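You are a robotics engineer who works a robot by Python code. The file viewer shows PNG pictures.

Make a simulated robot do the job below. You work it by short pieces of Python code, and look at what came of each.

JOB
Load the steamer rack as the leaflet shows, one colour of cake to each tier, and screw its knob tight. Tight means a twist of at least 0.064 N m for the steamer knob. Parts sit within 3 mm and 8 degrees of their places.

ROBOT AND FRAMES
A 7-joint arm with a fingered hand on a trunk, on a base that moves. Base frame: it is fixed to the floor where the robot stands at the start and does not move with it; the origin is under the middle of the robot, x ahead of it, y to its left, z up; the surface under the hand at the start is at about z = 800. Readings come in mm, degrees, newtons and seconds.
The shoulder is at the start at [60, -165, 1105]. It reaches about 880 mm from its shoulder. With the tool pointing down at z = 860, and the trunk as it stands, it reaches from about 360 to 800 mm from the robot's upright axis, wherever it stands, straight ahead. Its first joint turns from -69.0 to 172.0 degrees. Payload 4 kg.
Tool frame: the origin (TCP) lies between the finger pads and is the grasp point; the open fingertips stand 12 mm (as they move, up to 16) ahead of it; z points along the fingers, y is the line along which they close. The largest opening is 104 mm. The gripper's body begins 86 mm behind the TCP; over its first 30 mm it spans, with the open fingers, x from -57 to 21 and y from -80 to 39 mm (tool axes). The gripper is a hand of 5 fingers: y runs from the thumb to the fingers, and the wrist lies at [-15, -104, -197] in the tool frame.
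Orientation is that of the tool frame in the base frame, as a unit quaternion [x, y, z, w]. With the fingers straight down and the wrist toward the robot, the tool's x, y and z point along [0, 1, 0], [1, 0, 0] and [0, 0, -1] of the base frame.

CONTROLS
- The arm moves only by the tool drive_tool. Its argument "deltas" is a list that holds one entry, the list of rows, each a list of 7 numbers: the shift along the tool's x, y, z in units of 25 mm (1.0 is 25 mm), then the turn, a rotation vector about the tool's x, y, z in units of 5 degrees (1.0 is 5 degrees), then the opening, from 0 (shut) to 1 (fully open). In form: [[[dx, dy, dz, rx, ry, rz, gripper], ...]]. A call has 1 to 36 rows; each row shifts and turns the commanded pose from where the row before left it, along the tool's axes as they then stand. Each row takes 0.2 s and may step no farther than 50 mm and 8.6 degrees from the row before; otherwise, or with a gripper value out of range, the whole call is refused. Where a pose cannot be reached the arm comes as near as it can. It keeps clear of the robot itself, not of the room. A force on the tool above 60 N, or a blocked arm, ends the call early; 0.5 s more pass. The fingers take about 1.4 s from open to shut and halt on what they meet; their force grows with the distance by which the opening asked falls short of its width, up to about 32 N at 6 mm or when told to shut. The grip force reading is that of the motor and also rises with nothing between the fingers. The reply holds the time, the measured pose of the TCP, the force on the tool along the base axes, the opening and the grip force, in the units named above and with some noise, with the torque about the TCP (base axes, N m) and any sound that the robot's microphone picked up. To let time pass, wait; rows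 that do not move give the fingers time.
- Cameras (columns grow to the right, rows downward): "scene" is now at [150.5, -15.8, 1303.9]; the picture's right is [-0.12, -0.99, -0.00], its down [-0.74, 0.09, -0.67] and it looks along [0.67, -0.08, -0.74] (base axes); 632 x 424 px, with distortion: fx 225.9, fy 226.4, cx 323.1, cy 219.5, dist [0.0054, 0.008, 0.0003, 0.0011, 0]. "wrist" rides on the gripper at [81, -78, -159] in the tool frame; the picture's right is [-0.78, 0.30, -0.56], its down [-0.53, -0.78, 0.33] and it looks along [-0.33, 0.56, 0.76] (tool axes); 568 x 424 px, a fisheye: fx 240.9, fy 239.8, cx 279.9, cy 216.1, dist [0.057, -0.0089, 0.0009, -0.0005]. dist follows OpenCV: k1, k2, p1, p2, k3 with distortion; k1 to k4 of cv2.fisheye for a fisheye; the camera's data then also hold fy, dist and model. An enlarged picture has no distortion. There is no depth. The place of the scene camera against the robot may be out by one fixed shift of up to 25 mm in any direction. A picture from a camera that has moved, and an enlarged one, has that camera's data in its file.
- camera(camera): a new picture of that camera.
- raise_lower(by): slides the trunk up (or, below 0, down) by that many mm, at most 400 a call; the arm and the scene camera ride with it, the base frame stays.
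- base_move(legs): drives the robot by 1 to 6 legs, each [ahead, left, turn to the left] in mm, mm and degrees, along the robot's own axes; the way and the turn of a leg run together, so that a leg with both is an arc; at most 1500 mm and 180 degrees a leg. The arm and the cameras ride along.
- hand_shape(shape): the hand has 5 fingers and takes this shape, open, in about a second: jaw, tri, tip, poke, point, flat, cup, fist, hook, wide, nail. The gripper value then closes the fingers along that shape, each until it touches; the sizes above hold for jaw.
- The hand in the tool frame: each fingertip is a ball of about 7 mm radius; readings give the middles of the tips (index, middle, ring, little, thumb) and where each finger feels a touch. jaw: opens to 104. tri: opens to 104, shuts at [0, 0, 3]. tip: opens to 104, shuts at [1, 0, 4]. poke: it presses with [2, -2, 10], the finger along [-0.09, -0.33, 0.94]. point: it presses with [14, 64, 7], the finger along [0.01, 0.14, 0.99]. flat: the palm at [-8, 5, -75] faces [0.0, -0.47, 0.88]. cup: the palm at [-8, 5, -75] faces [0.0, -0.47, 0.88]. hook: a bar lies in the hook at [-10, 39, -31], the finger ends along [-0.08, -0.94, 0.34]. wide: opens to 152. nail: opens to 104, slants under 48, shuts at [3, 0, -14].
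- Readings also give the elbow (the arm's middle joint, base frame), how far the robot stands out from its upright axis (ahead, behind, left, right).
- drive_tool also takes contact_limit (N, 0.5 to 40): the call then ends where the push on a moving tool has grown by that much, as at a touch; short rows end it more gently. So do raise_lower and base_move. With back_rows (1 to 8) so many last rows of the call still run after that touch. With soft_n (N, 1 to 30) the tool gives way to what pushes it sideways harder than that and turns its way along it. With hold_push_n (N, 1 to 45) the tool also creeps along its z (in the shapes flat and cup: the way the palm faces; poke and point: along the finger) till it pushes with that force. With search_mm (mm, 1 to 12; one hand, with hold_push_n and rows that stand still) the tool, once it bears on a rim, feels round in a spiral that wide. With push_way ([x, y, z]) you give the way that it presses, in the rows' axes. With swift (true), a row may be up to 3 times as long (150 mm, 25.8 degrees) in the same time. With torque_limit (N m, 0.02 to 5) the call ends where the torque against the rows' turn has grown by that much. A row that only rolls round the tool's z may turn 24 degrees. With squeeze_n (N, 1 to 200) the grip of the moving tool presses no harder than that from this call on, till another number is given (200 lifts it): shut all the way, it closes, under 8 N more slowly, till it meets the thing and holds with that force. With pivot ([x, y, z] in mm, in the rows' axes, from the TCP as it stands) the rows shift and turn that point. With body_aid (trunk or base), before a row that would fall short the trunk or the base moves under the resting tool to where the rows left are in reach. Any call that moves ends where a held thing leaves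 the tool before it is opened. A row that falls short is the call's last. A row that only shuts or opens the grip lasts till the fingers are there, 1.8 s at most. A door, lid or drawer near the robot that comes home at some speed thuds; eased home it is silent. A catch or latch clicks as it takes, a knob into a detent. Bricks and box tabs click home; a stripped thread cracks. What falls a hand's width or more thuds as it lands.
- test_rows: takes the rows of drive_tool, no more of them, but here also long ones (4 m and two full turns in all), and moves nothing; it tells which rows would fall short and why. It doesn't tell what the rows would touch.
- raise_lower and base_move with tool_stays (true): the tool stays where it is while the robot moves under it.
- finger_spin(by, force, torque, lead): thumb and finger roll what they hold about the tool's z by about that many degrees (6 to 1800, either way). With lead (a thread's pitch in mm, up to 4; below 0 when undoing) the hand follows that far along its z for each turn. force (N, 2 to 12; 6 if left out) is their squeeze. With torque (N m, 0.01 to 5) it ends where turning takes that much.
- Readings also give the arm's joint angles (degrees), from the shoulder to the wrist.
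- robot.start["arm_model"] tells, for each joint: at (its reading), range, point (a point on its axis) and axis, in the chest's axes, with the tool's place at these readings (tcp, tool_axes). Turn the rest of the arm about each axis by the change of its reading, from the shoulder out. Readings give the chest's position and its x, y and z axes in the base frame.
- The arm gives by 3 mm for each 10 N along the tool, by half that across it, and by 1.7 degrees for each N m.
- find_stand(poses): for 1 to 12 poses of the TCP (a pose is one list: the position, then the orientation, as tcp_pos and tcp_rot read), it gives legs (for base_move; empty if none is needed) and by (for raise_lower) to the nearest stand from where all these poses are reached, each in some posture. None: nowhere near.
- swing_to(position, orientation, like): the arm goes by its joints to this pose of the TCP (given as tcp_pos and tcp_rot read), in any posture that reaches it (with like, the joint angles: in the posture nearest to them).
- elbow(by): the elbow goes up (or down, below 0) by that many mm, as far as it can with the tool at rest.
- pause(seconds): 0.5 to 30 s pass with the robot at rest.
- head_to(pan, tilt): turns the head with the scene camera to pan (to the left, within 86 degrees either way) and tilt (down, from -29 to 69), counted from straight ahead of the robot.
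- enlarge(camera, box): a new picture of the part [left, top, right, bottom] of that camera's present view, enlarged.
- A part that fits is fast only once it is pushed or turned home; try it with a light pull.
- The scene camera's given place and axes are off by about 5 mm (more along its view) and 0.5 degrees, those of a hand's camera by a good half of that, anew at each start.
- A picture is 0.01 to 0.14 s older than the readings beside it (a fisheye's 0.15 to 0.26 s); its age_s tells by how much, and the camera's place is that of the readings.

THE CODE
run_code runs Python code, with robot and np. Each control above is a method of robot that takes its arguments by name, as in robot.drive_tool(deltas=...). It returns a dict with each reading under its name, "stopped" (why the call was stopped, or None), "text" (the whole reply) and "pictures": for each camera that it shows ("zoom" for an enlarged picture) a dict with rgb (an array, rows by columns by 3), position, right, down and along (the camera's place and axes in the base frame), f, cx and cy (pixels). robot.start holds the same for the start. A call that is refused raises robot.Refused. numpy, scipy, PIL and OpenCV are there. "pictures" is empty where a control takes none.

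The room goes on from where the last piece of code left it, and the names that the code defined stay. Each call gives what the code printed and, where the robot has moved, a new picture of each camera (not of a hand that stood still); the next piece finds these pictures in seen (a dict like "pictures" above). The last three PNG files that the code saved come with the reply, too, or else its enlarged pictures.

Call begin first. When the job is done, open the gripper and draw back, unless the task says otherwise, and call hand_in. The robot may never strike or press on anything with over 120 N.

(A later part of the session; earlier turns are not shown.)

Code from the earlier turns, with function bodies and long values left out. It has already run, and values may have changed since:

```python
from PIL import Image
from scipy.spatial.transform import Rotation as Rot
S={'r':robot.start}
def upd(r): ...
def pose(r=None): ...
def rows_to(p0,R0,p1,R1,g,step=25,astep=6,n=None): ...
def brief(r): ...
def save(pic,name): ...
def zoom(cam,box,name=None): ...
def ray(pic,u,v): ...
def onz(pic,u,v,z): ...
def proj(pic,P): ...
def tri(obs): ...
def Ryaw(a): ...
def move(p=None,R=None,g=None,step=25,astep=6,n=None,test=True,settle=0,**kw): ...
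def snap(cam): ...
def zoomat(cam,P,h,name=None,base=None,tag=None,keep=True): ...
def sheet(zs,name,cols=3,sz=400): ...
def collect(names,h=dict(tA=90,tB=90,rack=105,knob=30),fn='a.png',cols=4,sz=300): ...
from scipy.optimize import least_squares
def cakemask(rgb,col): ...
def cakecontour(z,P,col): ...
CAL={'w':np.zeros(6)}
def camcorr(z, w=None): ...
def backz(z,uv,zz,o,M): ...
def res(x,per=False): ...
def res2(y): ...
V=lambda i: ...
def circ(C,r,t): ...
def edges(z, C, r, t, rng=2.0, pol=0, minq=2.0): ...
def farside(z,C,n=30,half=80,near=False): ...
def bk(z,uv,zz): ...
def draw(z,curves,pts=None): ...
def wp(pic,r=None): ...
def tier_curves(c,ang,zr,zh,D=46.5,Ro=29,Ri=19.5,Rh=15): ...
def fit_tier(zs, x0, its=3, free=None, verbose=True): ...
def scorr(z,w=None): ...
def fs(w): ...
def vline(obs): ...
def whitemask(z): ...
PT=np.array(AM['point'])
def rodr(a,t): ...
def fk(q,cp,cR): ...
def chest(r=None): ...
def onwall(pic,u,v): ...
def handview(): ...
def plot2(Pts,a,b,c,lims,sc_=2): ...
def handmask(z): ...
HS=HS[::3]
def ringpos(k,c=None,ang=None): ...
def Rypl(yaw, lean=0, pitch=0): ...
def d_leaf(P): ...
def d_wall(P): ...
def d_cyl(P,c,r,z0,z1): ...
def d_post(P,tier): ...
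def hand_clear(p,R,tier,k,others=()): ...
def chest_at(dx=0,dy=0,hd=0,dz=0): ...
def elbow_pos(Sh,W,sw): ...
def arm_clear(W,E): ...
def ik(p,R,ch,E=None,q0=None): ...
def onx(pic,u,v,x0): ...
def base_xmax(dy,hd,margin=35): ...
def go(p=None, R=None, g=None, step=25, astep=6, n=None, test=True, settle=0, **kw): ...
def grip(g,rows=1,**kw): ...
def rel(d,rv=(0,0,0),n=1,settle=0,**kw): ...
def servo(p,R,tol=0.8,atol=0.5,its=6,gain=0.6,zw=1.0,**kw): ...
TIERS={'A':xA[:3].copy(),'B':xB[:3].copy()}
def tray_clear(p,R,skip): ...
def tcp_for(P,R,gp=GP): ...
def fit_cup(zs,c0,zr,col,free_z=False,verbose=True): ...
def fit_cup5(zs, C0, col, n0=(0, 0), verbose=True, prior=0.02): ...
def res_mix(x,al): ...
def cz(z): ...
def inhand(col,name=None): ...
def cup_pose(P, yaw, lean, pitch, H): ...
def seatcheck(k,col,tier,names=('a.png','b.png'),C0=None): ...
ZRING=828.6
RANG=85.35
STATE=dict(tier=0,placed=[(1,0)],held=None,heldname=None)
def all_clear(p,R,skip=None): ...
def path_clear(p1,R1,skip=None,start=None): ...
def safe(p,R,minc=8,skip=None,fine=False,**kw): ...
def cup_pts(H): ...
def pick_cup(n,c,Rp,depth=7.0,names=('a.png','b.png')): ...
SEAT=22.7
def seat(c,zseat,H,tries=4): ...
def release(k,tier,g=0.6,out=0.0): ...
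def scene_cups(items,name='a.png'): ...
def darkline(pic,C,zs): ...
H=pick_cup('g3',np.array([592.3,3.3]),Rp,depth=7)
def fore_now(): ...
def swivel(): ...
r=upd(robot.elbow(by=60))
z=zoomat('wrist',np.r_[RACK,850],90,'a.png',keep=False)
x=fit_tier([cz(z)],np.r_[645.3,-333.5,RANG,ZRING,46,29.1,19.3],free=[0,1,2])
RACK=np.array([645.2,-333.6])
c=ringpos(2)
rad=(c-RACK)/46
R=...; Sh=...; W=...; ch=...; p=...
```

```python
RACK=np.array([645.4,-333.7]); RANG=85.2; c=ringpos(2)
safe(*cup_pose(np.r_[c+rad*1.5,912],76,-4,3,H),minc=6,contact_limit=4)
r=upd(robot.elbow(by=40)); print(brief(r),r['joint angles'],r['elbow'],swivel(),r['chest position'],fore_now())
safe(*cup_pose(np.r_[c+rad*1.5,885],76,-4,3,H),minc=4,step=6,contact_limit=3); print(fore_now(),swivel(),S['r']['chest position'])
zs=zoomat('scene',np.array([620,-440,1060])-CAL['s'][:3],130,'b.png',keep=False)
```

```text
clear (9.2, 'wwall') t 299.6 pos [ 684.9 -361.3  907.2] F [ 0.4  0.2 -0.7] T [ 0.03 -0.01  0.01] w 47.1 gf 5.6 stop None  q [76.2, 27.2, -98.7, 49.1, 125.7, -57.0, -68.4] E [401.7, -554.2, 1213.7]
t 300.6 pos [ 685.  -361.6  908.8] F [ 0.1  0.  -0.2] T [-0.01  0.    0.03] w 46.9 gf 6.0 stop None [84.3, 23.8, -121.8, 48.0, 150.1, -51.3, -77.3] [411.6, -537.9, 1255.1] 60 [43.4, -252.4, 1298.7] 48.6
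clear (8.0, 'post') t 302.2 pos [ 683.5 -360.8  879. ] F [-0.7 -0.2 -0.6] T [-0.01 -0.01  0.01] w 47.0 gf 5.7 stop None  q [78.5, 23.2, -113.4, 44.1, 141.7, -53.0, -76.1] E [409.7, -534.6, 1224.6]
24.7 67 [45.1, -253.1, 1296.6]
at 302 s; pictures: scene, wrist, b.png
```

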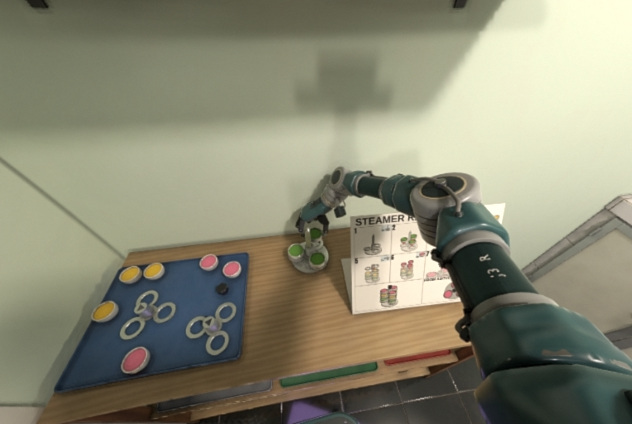

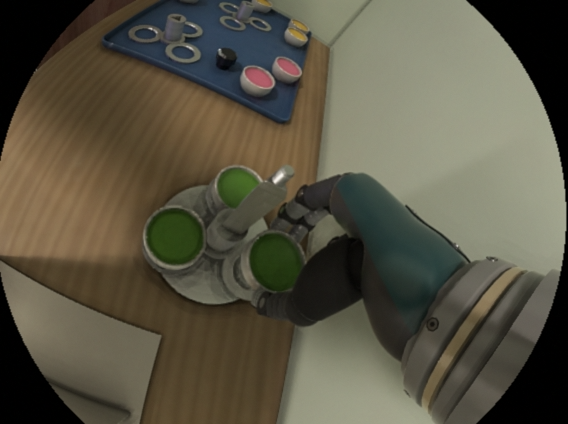

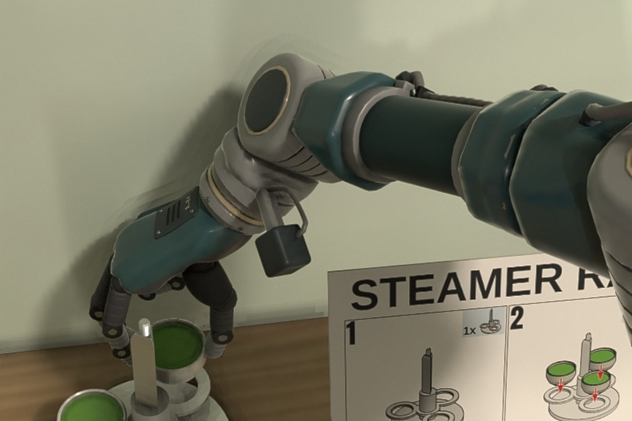

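```python
r=upd(robot.elbow(by=20)); print(brief(r),r['joint angles'],r['elbow'],swivel(),r['chest position'],fore_now())
safe(*cup_pose(np.r_[c+rad*0.5,ZRING+SEAT+14],76,-4,3,H),minc=2,fine=True,step=6,contact_limit=3,zw=0.2,its=3,tol=1.0); print(fore_now(),swivel(),S['r']['chest position'])
z=zoomat('wrist',np.r_[RACK,850],85,'a.png',keep=False)
for k in (0,1): fit_cup([z],ringpos(k),ZRING+SEAT,'g'); print(ringpos(k))
p,R=pose(); print(p+R.apply(H[0]),c)
zs=zoomat('scene',np.array([620,-440,1060])-CAL['s'][:3],130,'b.png',keep=False)
```

```text
t 303.2 pos [ 683.8 -359.3  880.5] F [ 0.2 -0.2 -0.1] T [0.03 0.   0.01] w 46.9 gf 5.6 stop None [83.0, 21.0, -126.9, 44.3, 156.8, -50.4, -81.5] [418.9, -523.1, 1243.1] 54 [44.7, -253.0, 1295.2] 30.3
clear (4.8, 'post') t 305.9 pos [ 683.8 -360.7  861.3] F [ 0.9  0.5 -0.1] T [0.01 0.02 0.02] w 46.9 gf 5.9 stop None (array([-0.22, -0.89, -0.58]), 0.38, 1) q [77.9, 21.1, -118.3, 40.9, 148.2, -51.7, -79.8] E [412.3, -523.2, 1215.9]
14.6 63 [44.7, -253.2, 1295.9]
cup [ 649.31 -289.93  851.3 ] med 0.32
[ 649.25 -287.86]
cup [ 602.91 -354.2   851.3 ] med 0.24
[ 603.78 -353.29]
[ 683.37 -361.12  864.72] [ 683.17 -359.95]
at 306 s; pictures: scene, wrist, a.png, b.png
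```

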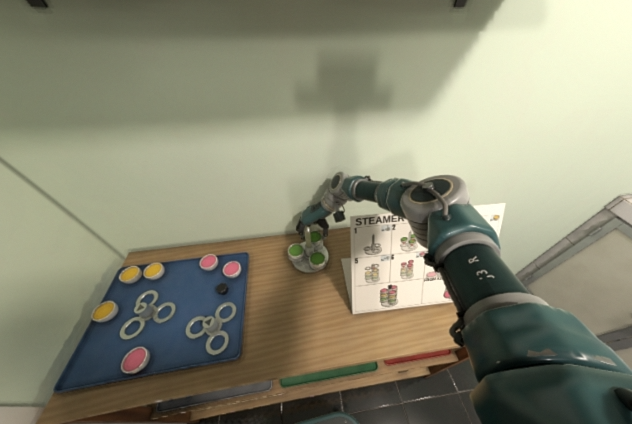

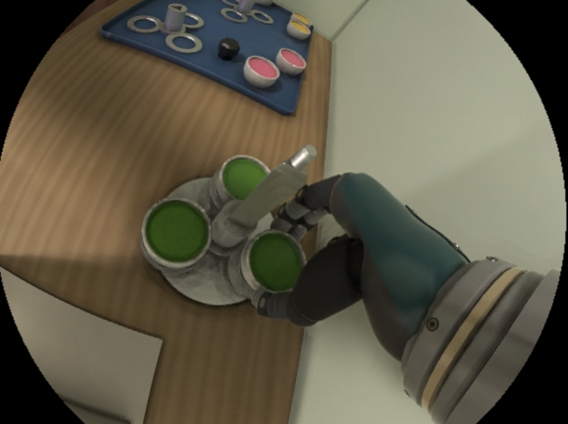

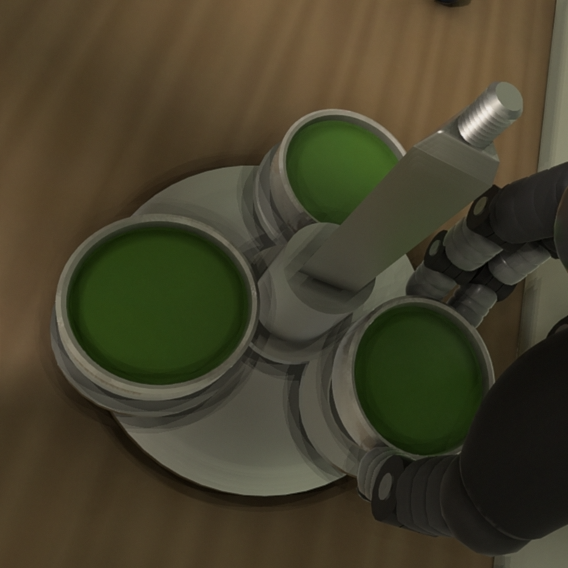

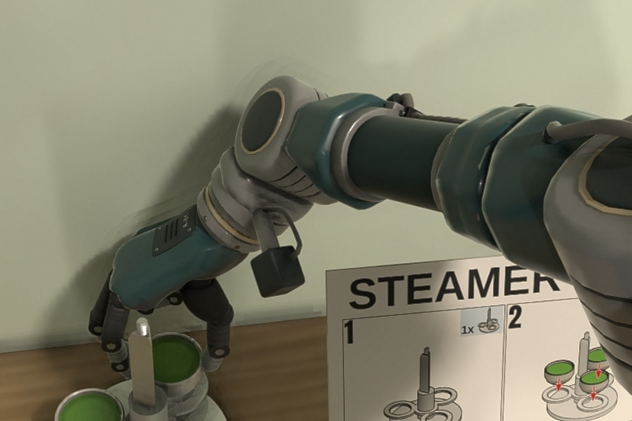

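```python
r=rel([-0.3,0,-13.5],n=8,contact_limit=1.8); print(brief(r))
r=upd(robot.pause(seconds=1)); p,R=pose(); print(p+R.apply(H[0]),c,r['mean force'],fore_now(),swivel())
z=zoomat('wrist',np.r_[RACK,850],85,'a.png',keep=False)
for k in (0,1,2): fit_cup5([z],np.r_[ringpos(k),ZRING+SEAT],'g',prior=0.1); print(ringpos(k))
zs=zoomat('scene',np.array([620,-440,1060])-CAL['s'][:3],130,'b.png',keep=False)
```

```text
t 308.4 pos [ 683.9 -359.3  849.7] F [ 0.  -0.8  0.8] T [-0.01  0.    0.03] w 47.1 gf 5.8 stop stopped in row 8: the force on the tool changed by as much as was asked; the commanded pose now lies on the row's line, as far along as the tool got
[ 683.46 -359.83  853.12] [ 683.17 -359.95] [0.3, -0.22, 0.5] 3.2 70
cup5 [ 655.58 -260.33  812.59    0.79  -13.74] med 0.63
[ 649.25 -287.86]
cup5 [ 603.11 -353.75  853.62    1.09    0.16] med 0.06
[ 603.78 -353.29]
cup5 [ 682.84 -360.18  853.57    0.     -0.2 ] med 0.09
[ 683.17 -359.95]
at 309 s; pictures: scene, wrist, a.png, b.png
```

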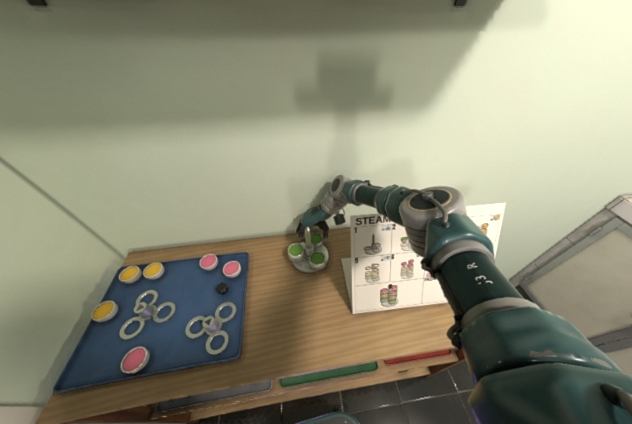

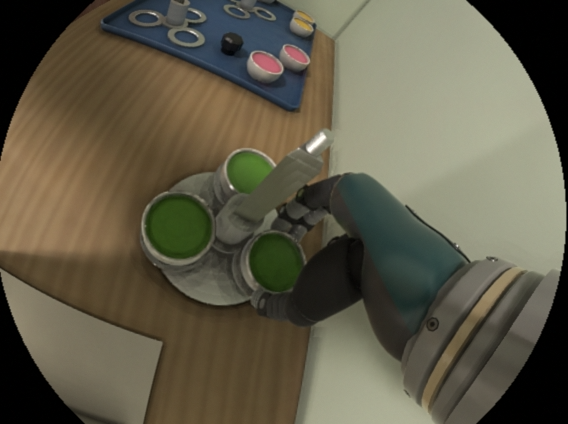

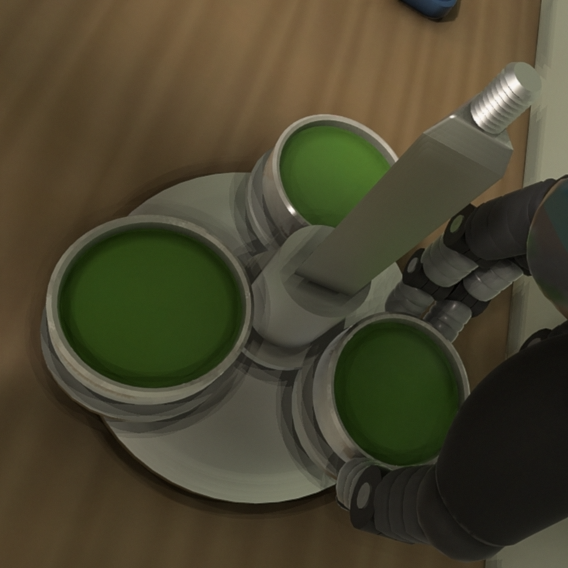

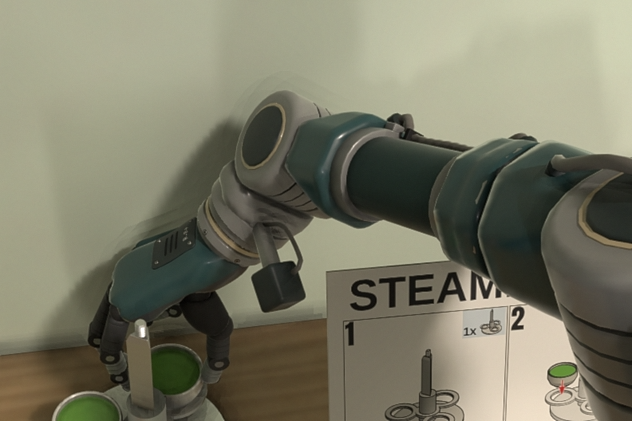

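```python
r=grip(0.59,1); print(brief(r),r.get('touch'),fore_now())
STATE['held']=None
r=rel([0,0,24],n=4,contact_limit=3); print(brief(r),fore_now())
assert not r['stopped']
STATE['placed'].append((2,0))
p,R=pose(); safe(p+[0,0,120],R,minc=6,step=15,contact_limit=4); print(fore_now())
upd(robot.pause(seconds=0.5))
z=zoomat('wrist',np.r_[RACK,850],85,'a.png',keep=False)
for k in (0,1,2): fit_cup5([z],np.r_[ringpos(k),ZRING+SEAT],'g',prior=0.1); print(ringpos(k))
```

```text
t 310.9 pos [ 683.7 -359.2  849.4] F [-0.3  0.1  0.8] T [0.05 0.05 0.01] w 61.6 gf 0.1 stop None None 2.9
t 312.3 pos [ 683.9 -359.9  873.1] F [-0.3  0.4  0.2] T [ 0.02 -0.01 -0.02] w 61.7 gf 0.0 stop None 18.1
clear (10.1, 'wwall') t 317.7 pos [ 684.  -361.1  991.1] F [ 0.4 -0.2  0.1] T [ 0.04 -0.02  0.01] w 61.7 gf 0.0 stop None  q [91.3, 30.4, -111.6, 58.6, 136.1, -57.2, -63.6] E [404.4, -572.5, 1287.3]
112.1
cup5 [ 649.64 -290.08  851.82    1.59   -0.12] med 0.1
[ 649.25 -287.86]
cup5 [ 603.4  -353.96  851.98    0.44    0.09] med 0.08
[ 603.78 -353.29]
cup5 [ 683.65 -360.34  851.31   -0.06    0.27] med 0.06
[ 683.17 -359.95]
at 318 s; pictures: scene, wrist, a.png
```

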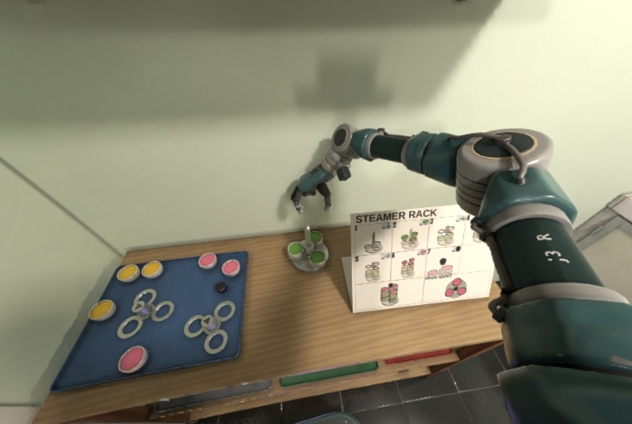

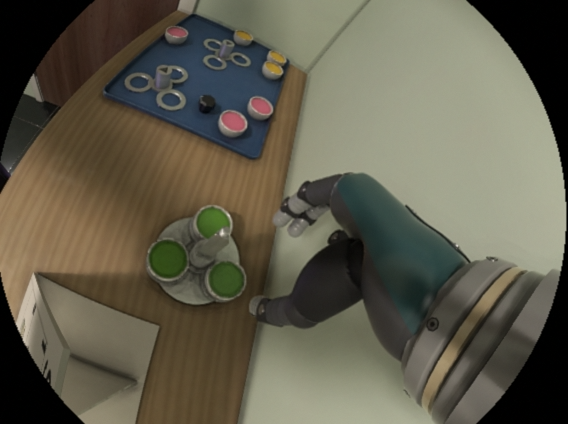

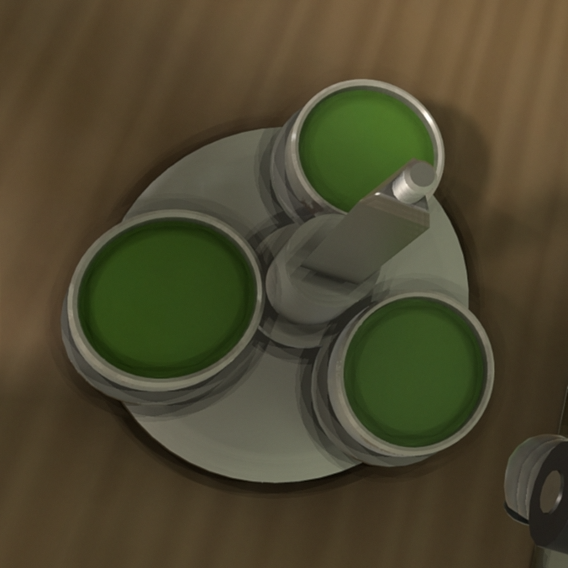

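```python
p,R=pose(); safe(p+[-15,10,60],R,minc=8)
safe([560,-220,1100],Rypl(40))
safe([520,-200,1130],Rypl(0))
r=upd(robot.base_move(legs=[[-10,215,0]])); print(brief(r),r['robot x, y, heading'],r['chest position'])
r=upd(robot.raise_lower(by=1105-r['chest position'][2])); print(brief(r),r['chest position'],r['elbow'])
r=upd(robot.head_to(pan=-15,tilt=42))
safe([530,-100,960],Rypl(-10),g=0.45)
upd(robot.pause(seconds=0.5))
z=zoomat('wrist',[471.8,-27.7,815],85,'a.png',keep=False); x=fit_tier([cz(z)],np.r_[471.8,-27.7,78.5,808.7,46,29.1,19.3],free=[0,1,2,3])
```

```text
clear (12.1, 'wwall') t 319.3 pos [ 667.8 -350.6 1053.6] F [-0.6 -0.2  0.5] T [ 0.   -0.02 -0.01] w 61.7 gf 0.1 stop None  q [97.8, 33.6, -110.3, 67.0, 133.4, -59.0, -55.6] E [393.1, -591.4, 1317.1]
clear (35.0, 'wall') t 321.4 pos [ 556.5 -221.7 1099.1] F [0.4 0.3 0.5] T [ 0.03 -0.02  0.  ] w 61.7 gf 0.0 stop None  q [121.2, 29.1, -123.8, 112.4, 78.7, -36.1, 51.4] E [365.3, -569.5, 1426.7]
clear (157.4, 'wall') t 323.4 pos [ 521.4 -199.1 1130.1] F [ 1.1 -0.2  0.5] T [ 0.01  0.   -0.01] w 61.7 gf 0.1 stop None  q [129.0, 15.9, -119.1, 116.6, 78.5, -64.0, 102.5] E [360.4, -491.0, 1470.6]
t 325.6 pos [ 513.4   14.6 1130.2] F [ 0.1 -0.1  0.2] T [ 0.   -0.01 -0.02] w 61.7 gf 0.1 stop None [31.9, -33.8, -0.2] [35.0, -38.6, 1271.3]
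t 328.1 pos [512.9  15.4 965.8] F [ 0.  -0.3 -0.2] T [ 0.03  0.   -0.02] w 61.7 gf 0.2 stop None [35.3, -39.1, 1105.8] [351.2, -278.6, 1306.2]
clear (104.1, 'A') t 330.7 pos [ 531.8 -100.   960.1] F [ 0.5 -0.4 -0.1] T [-0.02  0.02 -0.03] w 46.2 gf 0.0 stop None  q [132.0, 31.1, -127.3, 122.2, 74.7, -64.5, 101.5] E [318.9, -367.6, 1294.7]
[472.8  -28.06  78.39 807.8   46.    29.1   19.3 ] n 180 med 0.23
at 331 s; pictures: scene, wrist, a.png
```

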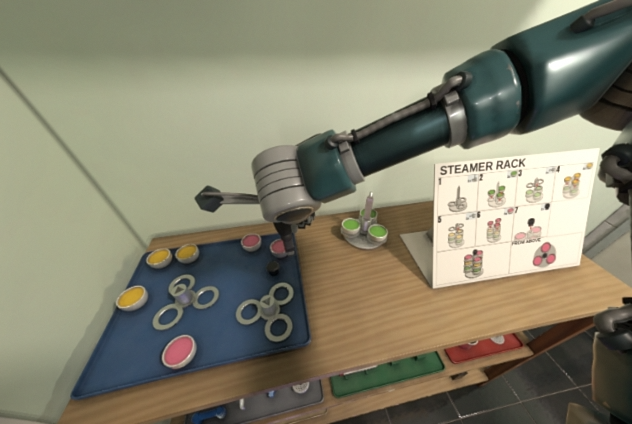

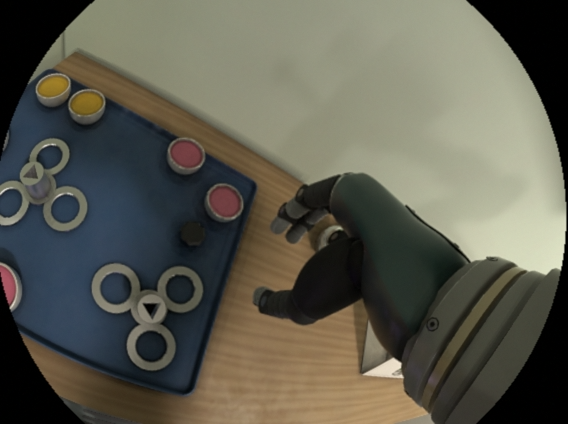

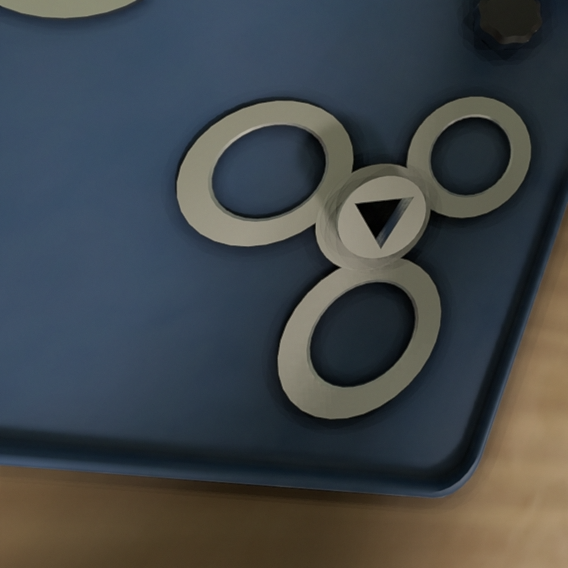

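```python
cA=np.array([472.4,-27.9]); Rp=Rypl(-11.8); GPT=np.array([0,0,3.5])
safe(tcp_for(np.r_[cA,875],Rp,GPT),Rp,fine=True,tol=1.2)
z=zoomat('wrist',np.r_[cA,815],85,'a.png',keep=False); x=fit_tier([cz(z)],np.r_[cA,78.5,808.5,46,29.1,19.3],free=[0,1,2])
cA=(cA+x[:2])/2
r=servo(tcp_for(np.r_[cA,847.7-9],Rp,GPT),Rp,step=5,contact_limit=3); print(brief(r),r['err'],r['joint angles'])
assert not r['stopped']
z=zoomat('wrist',np.r_[cA,815],85,'a.png',keep=False); x=fit_tier([cz(z)],np.r_[cA,78.5,808.5,46,29.1,19.3],free=[0,1,2])
r=grip(0,3,squeeze_n=10); print(brief(r),r['fingertips'],r.get('touch'))
z=zoomat('wrist',np.r_[cA,815],85,'b.png',keep=False); x=fit_tier([cz(z)],np.r_[cA,78.5,808.5,46,29.1,19.3],free=[0,1,2])
```

```text
clear (28.9, 'A') t 339.9 pos [474.6 -27.2 877.5] F [-0.3  1.   0.2] T [ 0.03  0.03 -0.02] w 46.2 gf 0.1 stop None (array([ 2.2,  0.7, -1. ]), 0.52, 6) q [120.7, 15.2, -125.1, 127.0, 64.8, -71.7, 128.3] E [380.5, -276.3, 1264.8]
[473.17 -28.81  78.59 808.5   46.    29.1   19.3 ] n 140 med 0.18
t 349.0 pos [472.  -28.4 842.5] F [ 0.  -0.4  0.1] T [0.01 0.   0.  ] w 46.2 gf 0.1 stop None (array([-0.78, -0.04,  0.3 ]), 0.38, 6) [116.9, 13.1, -128.6, 126.2, 59.3, -70.9, 131.9]
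[470.94 -29.28  78.39 808.5   46.    29.1   19.3 ] n 124 med 0.21
t 351.1 pos [472.7 -28.7 842.4] F [-0.2  0.5 -0.4] T [0.   0.   0.01] w 22.1 gf 8.8 stop None [[9.2, 16.0, 4.2], [-8.9, 17.1, 4.2], [-25.1, -5.3, -62.7], [-36.7, -7.5, -68.1], [0.3, -19.9, 3.0]] [[6.2, 12.2, 3.8], [-6.3, 12.8, 3.7], None, None, [-0.2, -14.8, 2.6]]
[473.17 -30.67  77.46 808.5   46.    29.1   19.3 ] n 117 med 0.18
at 351 s; pictures: scene, wrist, a.png, b.png
```

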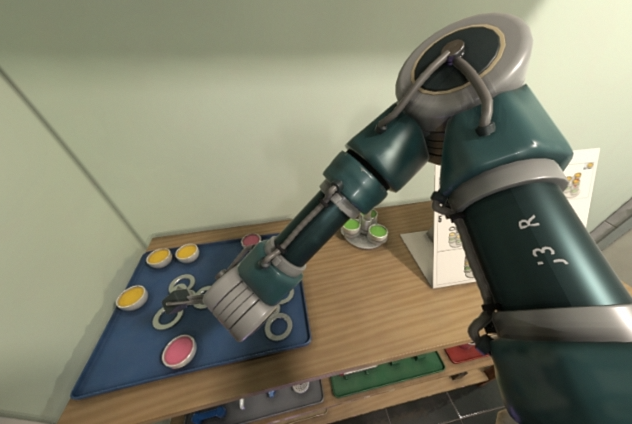

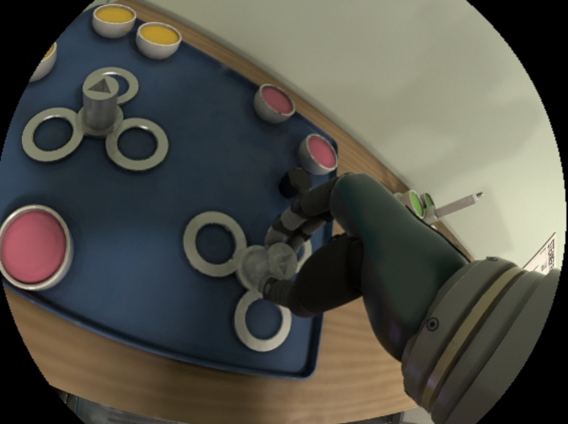

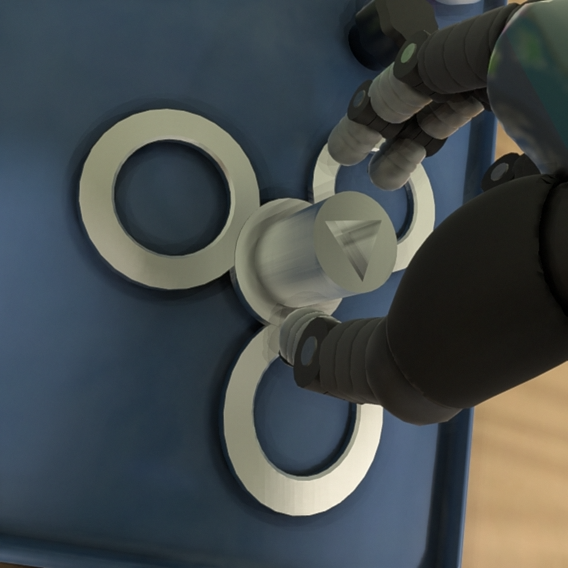

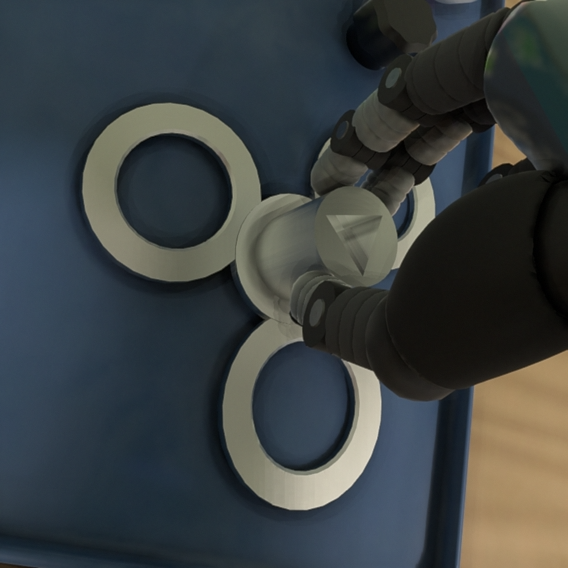

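```python
HUBH=39.3
def to_frame(z,O,Rt):
    z=dict(cz(z)); z['position']=Rt.inv().apply(np.array(z['position'])-O)
    for k in ('right','down','along'): z[k]=Rt.inv().apply(z[k])
    return z
def fit_tier6(zs,O,Rt,its=4,verbose=True,hub=True):
    # tier frame: origin on the axis at the ring tops, x toward ring 0
    O=np.array(O,float)
    for it in range(its):
        ob=[]; rng=[2.5,1.5,1.0,0.8][min(it,3)]
        for z in zs:
            zt=to_frame(z,O,Rt)
            for k in range(3):
                a=np.radians(120*k); C=np.array([46*np.cos(a),46*np.sin(a),0])
                t=farside(zt,C,40,85); t=t[np.cos(t-a)>-0.6]
                ob.append((z,C,29.1,edges(zt,C,29.1,t,rng=rng)))
                ob.append((z,C,19.3,edges(zt,C,19.3,farside(zt,C,40,85,near=True),rng=rng)))
            if hub:
                C=np.array([0,0,HUBH]); ob.append((z,C,14.8,edges(zt,C,14.8,np.linspace(0,6.28,50),rng=rng)))
        ob=[o for o in ob if len(o[3])]
        def f(x):
            O2=O+x[:3]; R2=Rot.from_rotvec(np.radians(x[3:]))*Rt; out=[]; cache={}
            for z,C,r_,e in ob:
                if id(z) not in cache: cache[id(z)]=to_frame(z,O2,R2)
                out.append(np.linalg.norm(bk(cache[id(z)],e,C[2])[:,:2]-C[:2],axis=1)-r_)
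            return np.concatenate(out+[x*0.02])
        s=least_squares(f,np.zeros(6),loss='cauchy',f_scale=0.25)
        O=O+s.x[:3]; Rt=Rot.from_rotvec(np.radians(s.x[3:]))*Rt
    if verbose:
        n=Rt.apply([0,0,1]); xx=Rt.apply([1,0,0]); print('tier',O,'tilt',np.degrees(n[:2]),'ang %.2f'%np.degrees(np.arctan2(xx[1],xx[0])),'n',len(s.fun),'med %.2f'%np.median(np.abs(s.fun)))
    return O,Rt
def draw_tier(z,O,Rt): return draw(to_frame(z,O,Rt),tier_curves([0,0],0,0,HUBH,46,29.1,19.3,14.8))
Rz=lambda a:Rot.from_euler('z',a,degrees=True)
O,Rt=fit_tier6([z],[x[0],x[1],808.5],Rz(x[2])); p,R=pose(); HT=(R.inv().apply(O-p),R.inv()*Rt); print(HT[0])
r=rel([0,0,24],n=6); print(brief(r))
r=rel([0,0,50],n=4); print(brief(r))
del TIERS['A']
def tier_inhand(HT,name='a.png'):
    r=upd(robot.pause(seconds=1)); p,R=pose(); O=p+R.apply(HT[0])
    z=zoomat('wrist',O+[0,0,5],82,keep=False); O,Rt=fit_tier6([z],O,R*HT[1]); Image.fromarray(draw_tier(z,O,Rt)).save(name)
    HT=(R.inv().apply(O-p),R.inv()*Rt); print('in hand',HT[0],HT[1].apply([0,0,1])*57.3,r['mean force'],r.get('touch')); return HT
HT=tier_inhand(HT)
```

```text
tier [473.07 -30.68 808.82] tilt [-0.37  1.1 ] ang 77.14 n 200 med 0.16
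[-1.89  0.58 33.59]
t 352.7 pos [472.8 -26.3 866.7] F [-0.3 -0.6 -1.2] T [ 0.01  0.   -0.02] w 21.7 gf 9.4 stop None
t 353.9 pos [474.5 -27.8 918.1] F [ 0.3 -0.3 -1.4] T [0. 0. 0.] w 21.7 gf 10.0 stop None
tier [475.08 -29.21 883.86] tilt [-0.11  0.24] ang 77.39 n 192 med 0.17
in hand [-1.54  0.41 33.74] [  0.25   0.17 -57.3 ] [0.0, 0.13, -1.47] [[6.4, 11.6, 4.6], [-7.2, 13.1, 4.1], None, None, [0.4, -15.7, 3.0]]
at 355 s; pictures: scene, wrist, a.png
```

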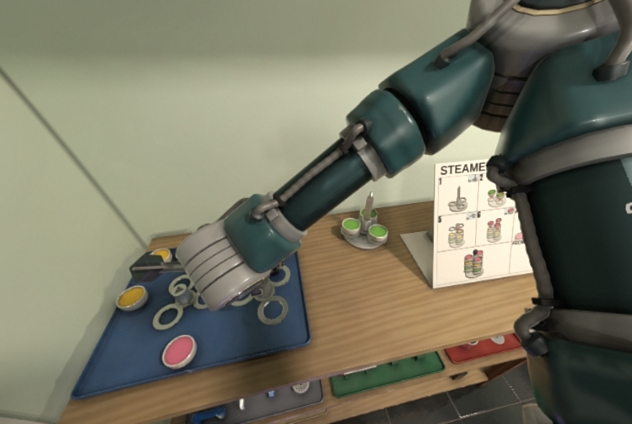

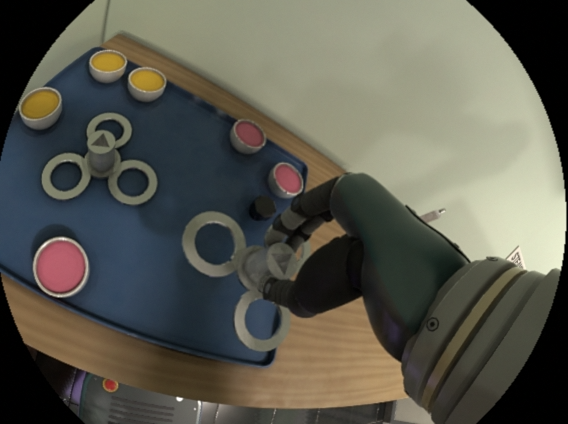

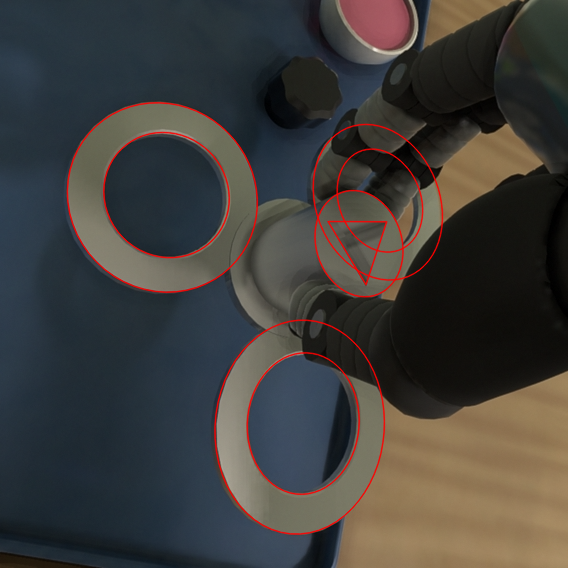

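```python
def tier_pose(O,ang,HT):
    R=Rz(ang)*HT[1].inv(); return np.array(O,float)-R.apply(HT[0]),R
def tier_pts(HT):
    t=np.linspace(0,2*np.pi,14,endpoint=False); P=np.vstack([circ([46*np.cos(a),46*np.sin(a),-4],29.1,t) for a in np.radians([0,120,240])])
    return HT[0]+HT[1].apply(P)
STATE['held']=tier_pts(HT)
RACK=np.array([645.5,-335.2]); RANG=85.3
safe(*tier_pose([560,-170,1010],RANG,HT))
safe(*tier_pose(np.r_[RACK,1015],RANG,HT),fine=True,its=2,tol=1.2)
z=zoomat('wrist',np.r_[RACK,900],110,'a.png',keep=False)
zt=zoomat('wrist',np.r_[RACK,950],30,'b.png',keep=False)
zs=zoomat('scene',np.r_[RACK,960]-CAL['s'][:3],110,'c.png',keep=False)
for k in range(3): fit_cup([z],ringpos(k),ZRING+SEAT,'g'); print(ringpos(k))
```

```text
clear (54.3, 'knob') t 357.3 pos [ 559.8 -168.7 1041.7] F [-0.6  0.4 -1.8] T [-0.01  0.01  0.  ] w 21.7 gf 10.3 stop None  q [138.8, 44.5, -124.9, 115.2, 85.5, -64.7, 72.5] E [266.4, -427.7, 1286.3]
clear (48.1, 'post') t 361.2 pos [ 645.4 -333.8 1049.1] F [ 0.1  0.2 -1.1] T [0.02 0.   0.01] w 20.6 gf 9.8 stop None (array([ 0.31, -0.02,  0.35]), 0.42, 1) q [131.8, 56.2, -124.1, 91.5, 90.5, -60.9, 37.3] E [248.1, -477.6, 1231.8]
cup [ 651.21 -290.05  851.3 ] med 0.2
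[ 649.27 -289.35]
cup [ 604.27 -354.25  851.3 ] med 0.16
[ 603.91 -354.86]
cup [ 684.25 -361.03  851.3 ] med 0.27
[ 683.32 -361.39]
at 361 s; pictures: scene, wrist, a.png, b.png, c.png
```

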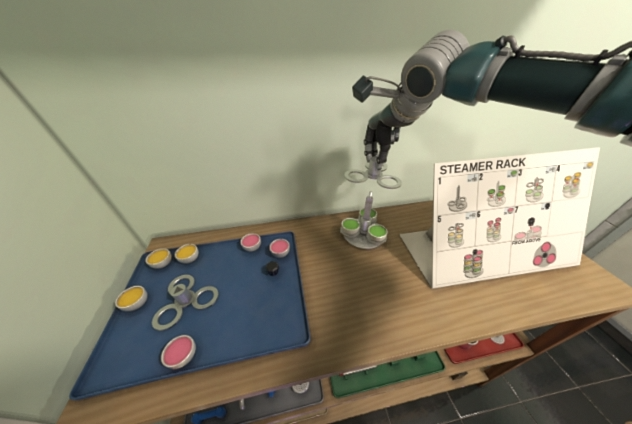

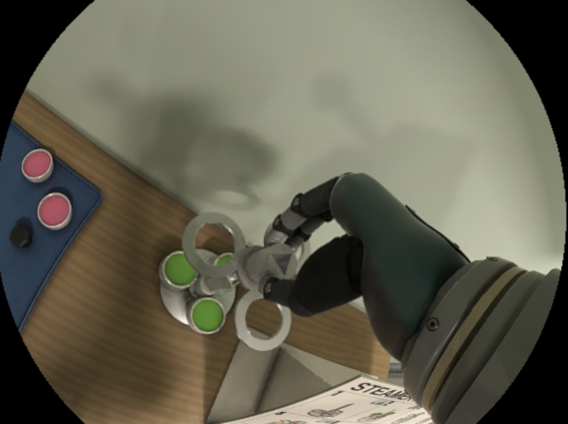

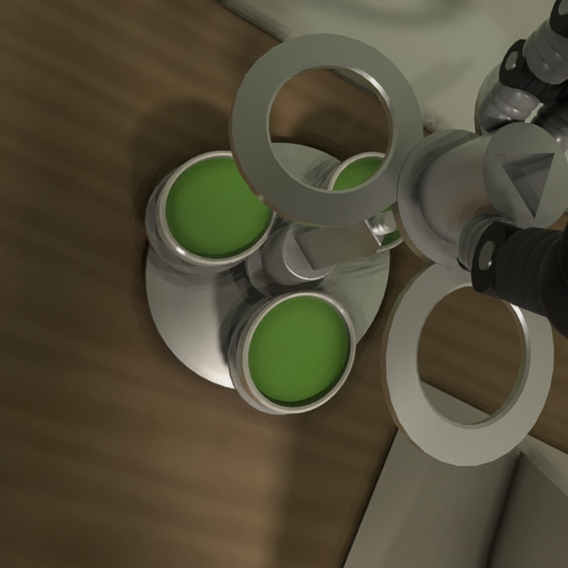

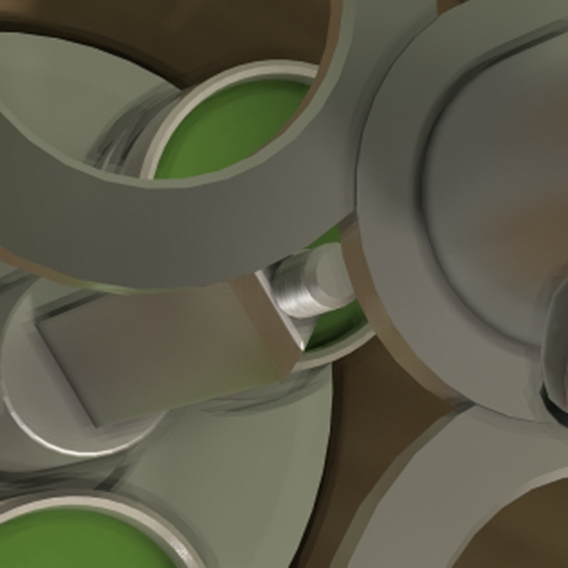

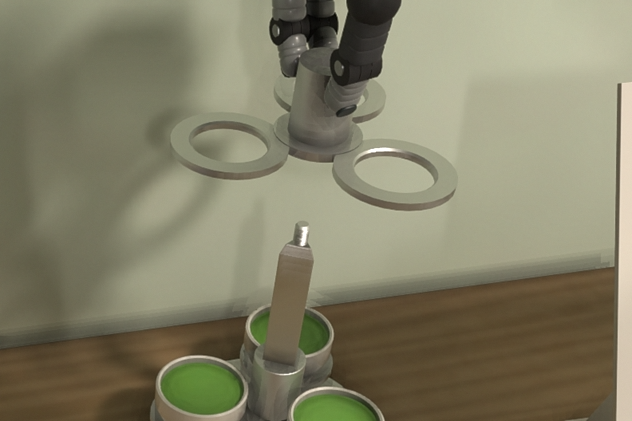

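```python
zt_=cz(zt); print('tip',onz(zt_,332,275,960.1)); 
print('foot',onz(zt_,36,321,868.3),onz(zt_,96,428,868.3),'shoulder F',onz(zt_,304,350,949.2))
p,R=pose(); O=p+R.apply(HT[0]); print('tier O',O)
zs_=cz(zs); Os,Rs=fit_tier6([zs],O,R*HT[1],hub=False); print('scene tip',onz(zs_,302,225,960.1))
print(proj(zs_,[[646.3,-335,960.1]]))
Image.fromarray(draw_tier(zs,Os,Rs)).save('c.png')
HT=tier_inhand(HT)
```

```text
tip [ 645.73 -335.14  960.1 ]
foot [ 647.29 -324.43  868.3 ] [ 636.21 -339.75  868.3 ] shoulder F [ 638.93 -338.94  949.2 ]
tier O [ 645.67 -335.12 1015.35]
tier [ 645.57 -334.24 1015.7 ] tilt [ 0.09 -0.96] ang 87.05 n 164 med 0.18
scene tip [ 645.67 -334.75  960.1 ]
[[302.01 224.28]]
tier [ 645.93 -335.14 1015.21] tilt [-0.4 -0.3] ang 86.95 n 209 med 0.21
in hand [-1.55  0.57 33.79] [ -0.09  -0.47 -57.3 ] [0.06, -0.41, -1.78] [[6.0, 12.2, 3.6], [-6.9, 14.4, 3.9], None, None, [-0.8, -13.9, 2.9]]
at 362 s; pictures: scene, wrist, c.png, a.png
```

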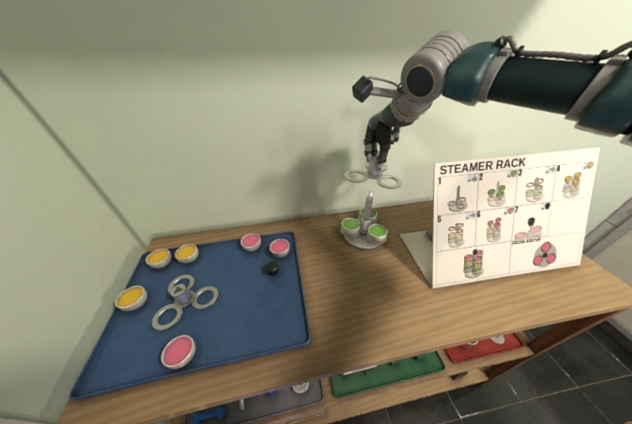

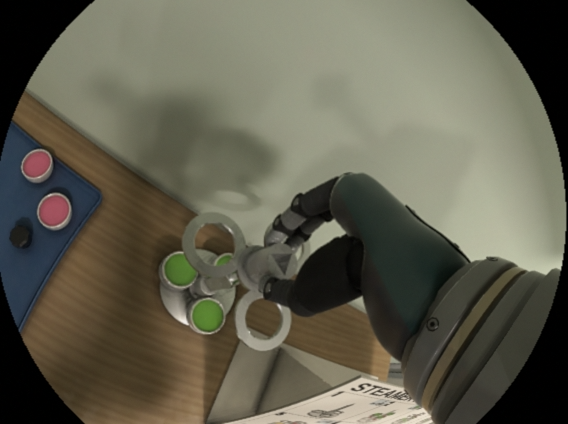

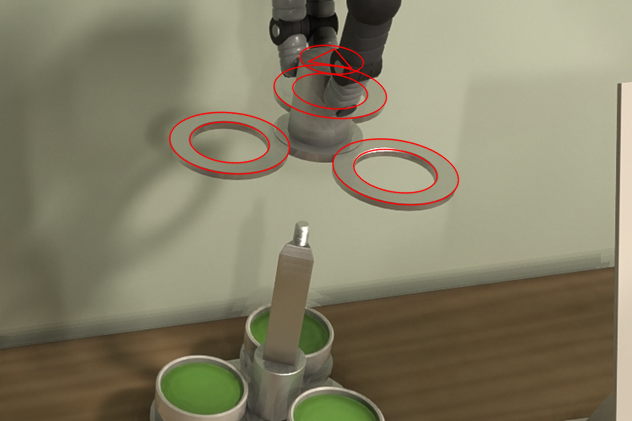

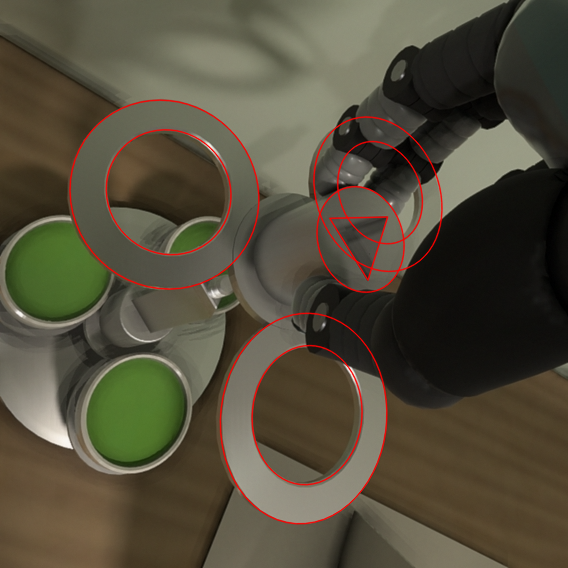

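```python
RACK=np.array([645.8,-335.1])
def tier_now():
    p,R=pose(); O=p+R.apply(HT[0]); Rt=R*HT[1]; xx=Rt.apply([1,0,0]); return np.r_[O[:2]-RACK,O[2],np.degrees(np.arctan2(xx[1],xx[0]))-RANG,np.degrees(Rt.apply([0,0,1])[:2])]
r=servo(*tier_pose(np.r_[RACK,972],RANG,HT),step=8,contact_limit=3,zw=0.2,tol=0.7); print(brief(r),tier_now())
assert not r['stopped']
def down(dz,per=1.5,lim=2.0,gain=0.5):
    e=tier_now(); r=rel([-gain*e[0],-gain*e[1],-dz],n=int(np.ceil(dz/per)),contact_limit=lim); st=r['stopped']; f=r['ft_force']
    r=upd(robot.pause(seconds=0.8)); print('tier',tier_now(),'F',r['mean force'],'STOP %s'%f if st else ''); return st
st=down(12)
zs=zoomat('scene',np.r_[RACK,960]-CAL['s'][:3],80,'c.png',keep=False)
```

```text
t 365.9 pos [ 645.5 -333.5 1006.7] F [ 0.5 -0.4 -1.4] T [ 0.02 -0.01  0.02] w 21.0 gf 10.1 stop None [ -0.07   0.01 972.91  -0.3   -0.15  -0.06]
tier [ -1.17   0.81 960.31  -0.3   -0.15  -0.06] F [-0.43, 0.24, -1.8]
at 369 s; pictures: scene, wrist, c.png
```

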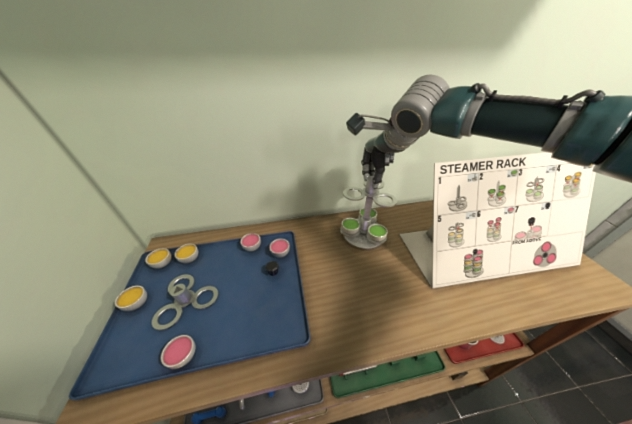

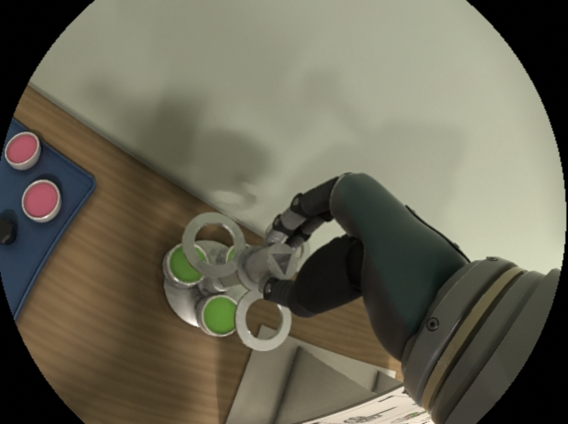

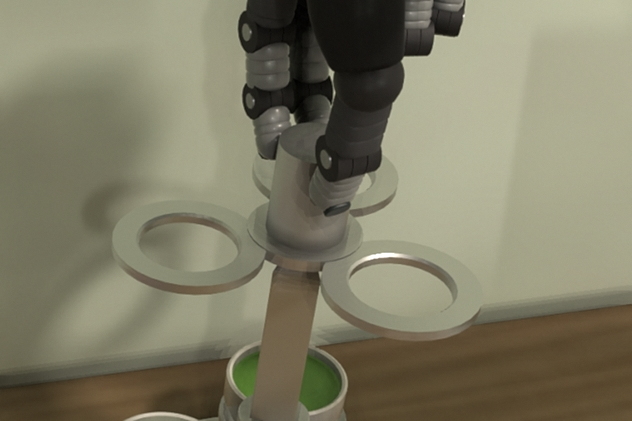

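```python
for dz in (5,6,6,8):
    st=down(dz,per=1.2)
    if st: break
zs=zoomat('scene',np.r_[RACK,940]-CAL['s'][:3],80,'c.png',keep=False)
```

```text
tier [ -0.67  -0.39 955.91  -0.3   -0.15  -0.06] F [-0.03, -0.03, -1.91] 
tier [ -0.07  -0.79 949.91  -0.3   -0.15  -0.06] F [-0.16, -0.06, -1.18] 
tier [  0.23  -0.49 943.91  -0.3   -0.15  -0.06] F [0.11, -0.05, -1.83] 
tier [  0.13   0.91 936.21  -0.3   -0.15  -0.06] F [-0.14, 0.37, -1.76]
at 378 s; pictures: scene, wrist, c.png
```

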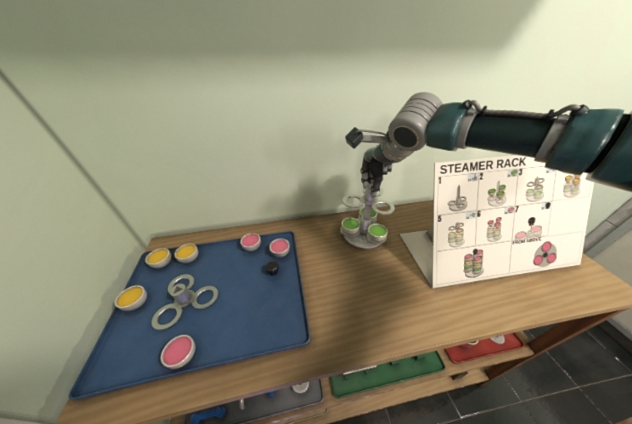

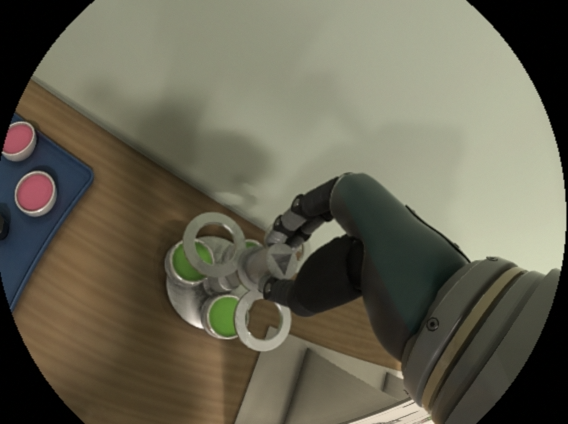

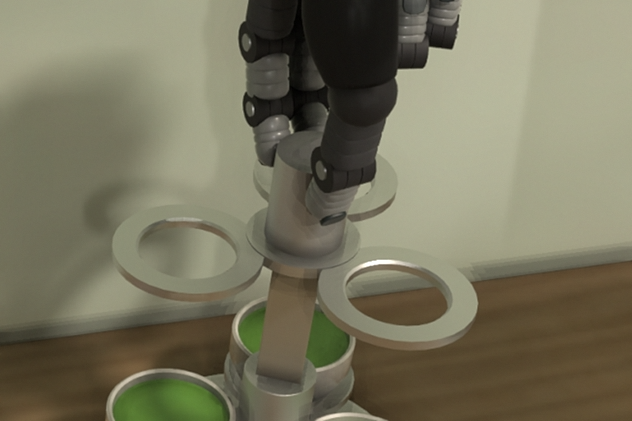

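```python
p,R=tier_pose(np.r_[RACK,872.5],RANG,HT); P=p+R.apply(HS[HS[:,2]<-22])
def d_tripost(P):
    Q=P[:,:2]-RACK; a=np.radians(RANG+60+120*np.arange(3)); d=(Q@np.array([np.cos(a),np.sin(a)])).max(1)-5.4
    return np.minimum(np.maximum(d,P[:,2]-949),d_cyl(P,RACK,3,800,960.5))
print('hand to post at the end',d_tripost(P).min(),P[np.argmin(d_tripost(P))]-p)
for dz in (12,12,12,12):
    st=down(dz,per=1.5,lim=2.5)
    if st: break
zs=zoomat('scene',np.r_[RACK,910]-CAL['s'][:3],80,'c.png',keep=False)
```

```text
hand to post at the end 0.974699126472264 [ 7.62 -8.63 41.95]
tier [ -2.17   0.42 922.01  -0.38   0.02   0.1 ] F [0.87, 0.81, -1.32] 
tier [  0.23  -0.98 911.21  -0.46   0.01  -0.06] F [-1.52, 0.96, -1.6] 
tier [  0.23   0.22 901.71  -0.46   0.01  -0.06] F [0.25, -0.66, -1.42] 
tier [  1.03   0.81 893.91  -0.3   -0.15  -0.06] F [-1.62, 0.07, -1.9] STOP [-2.3, -0.8, -1.3]
at 389 s; pictures: scene, wrist, c.png
```

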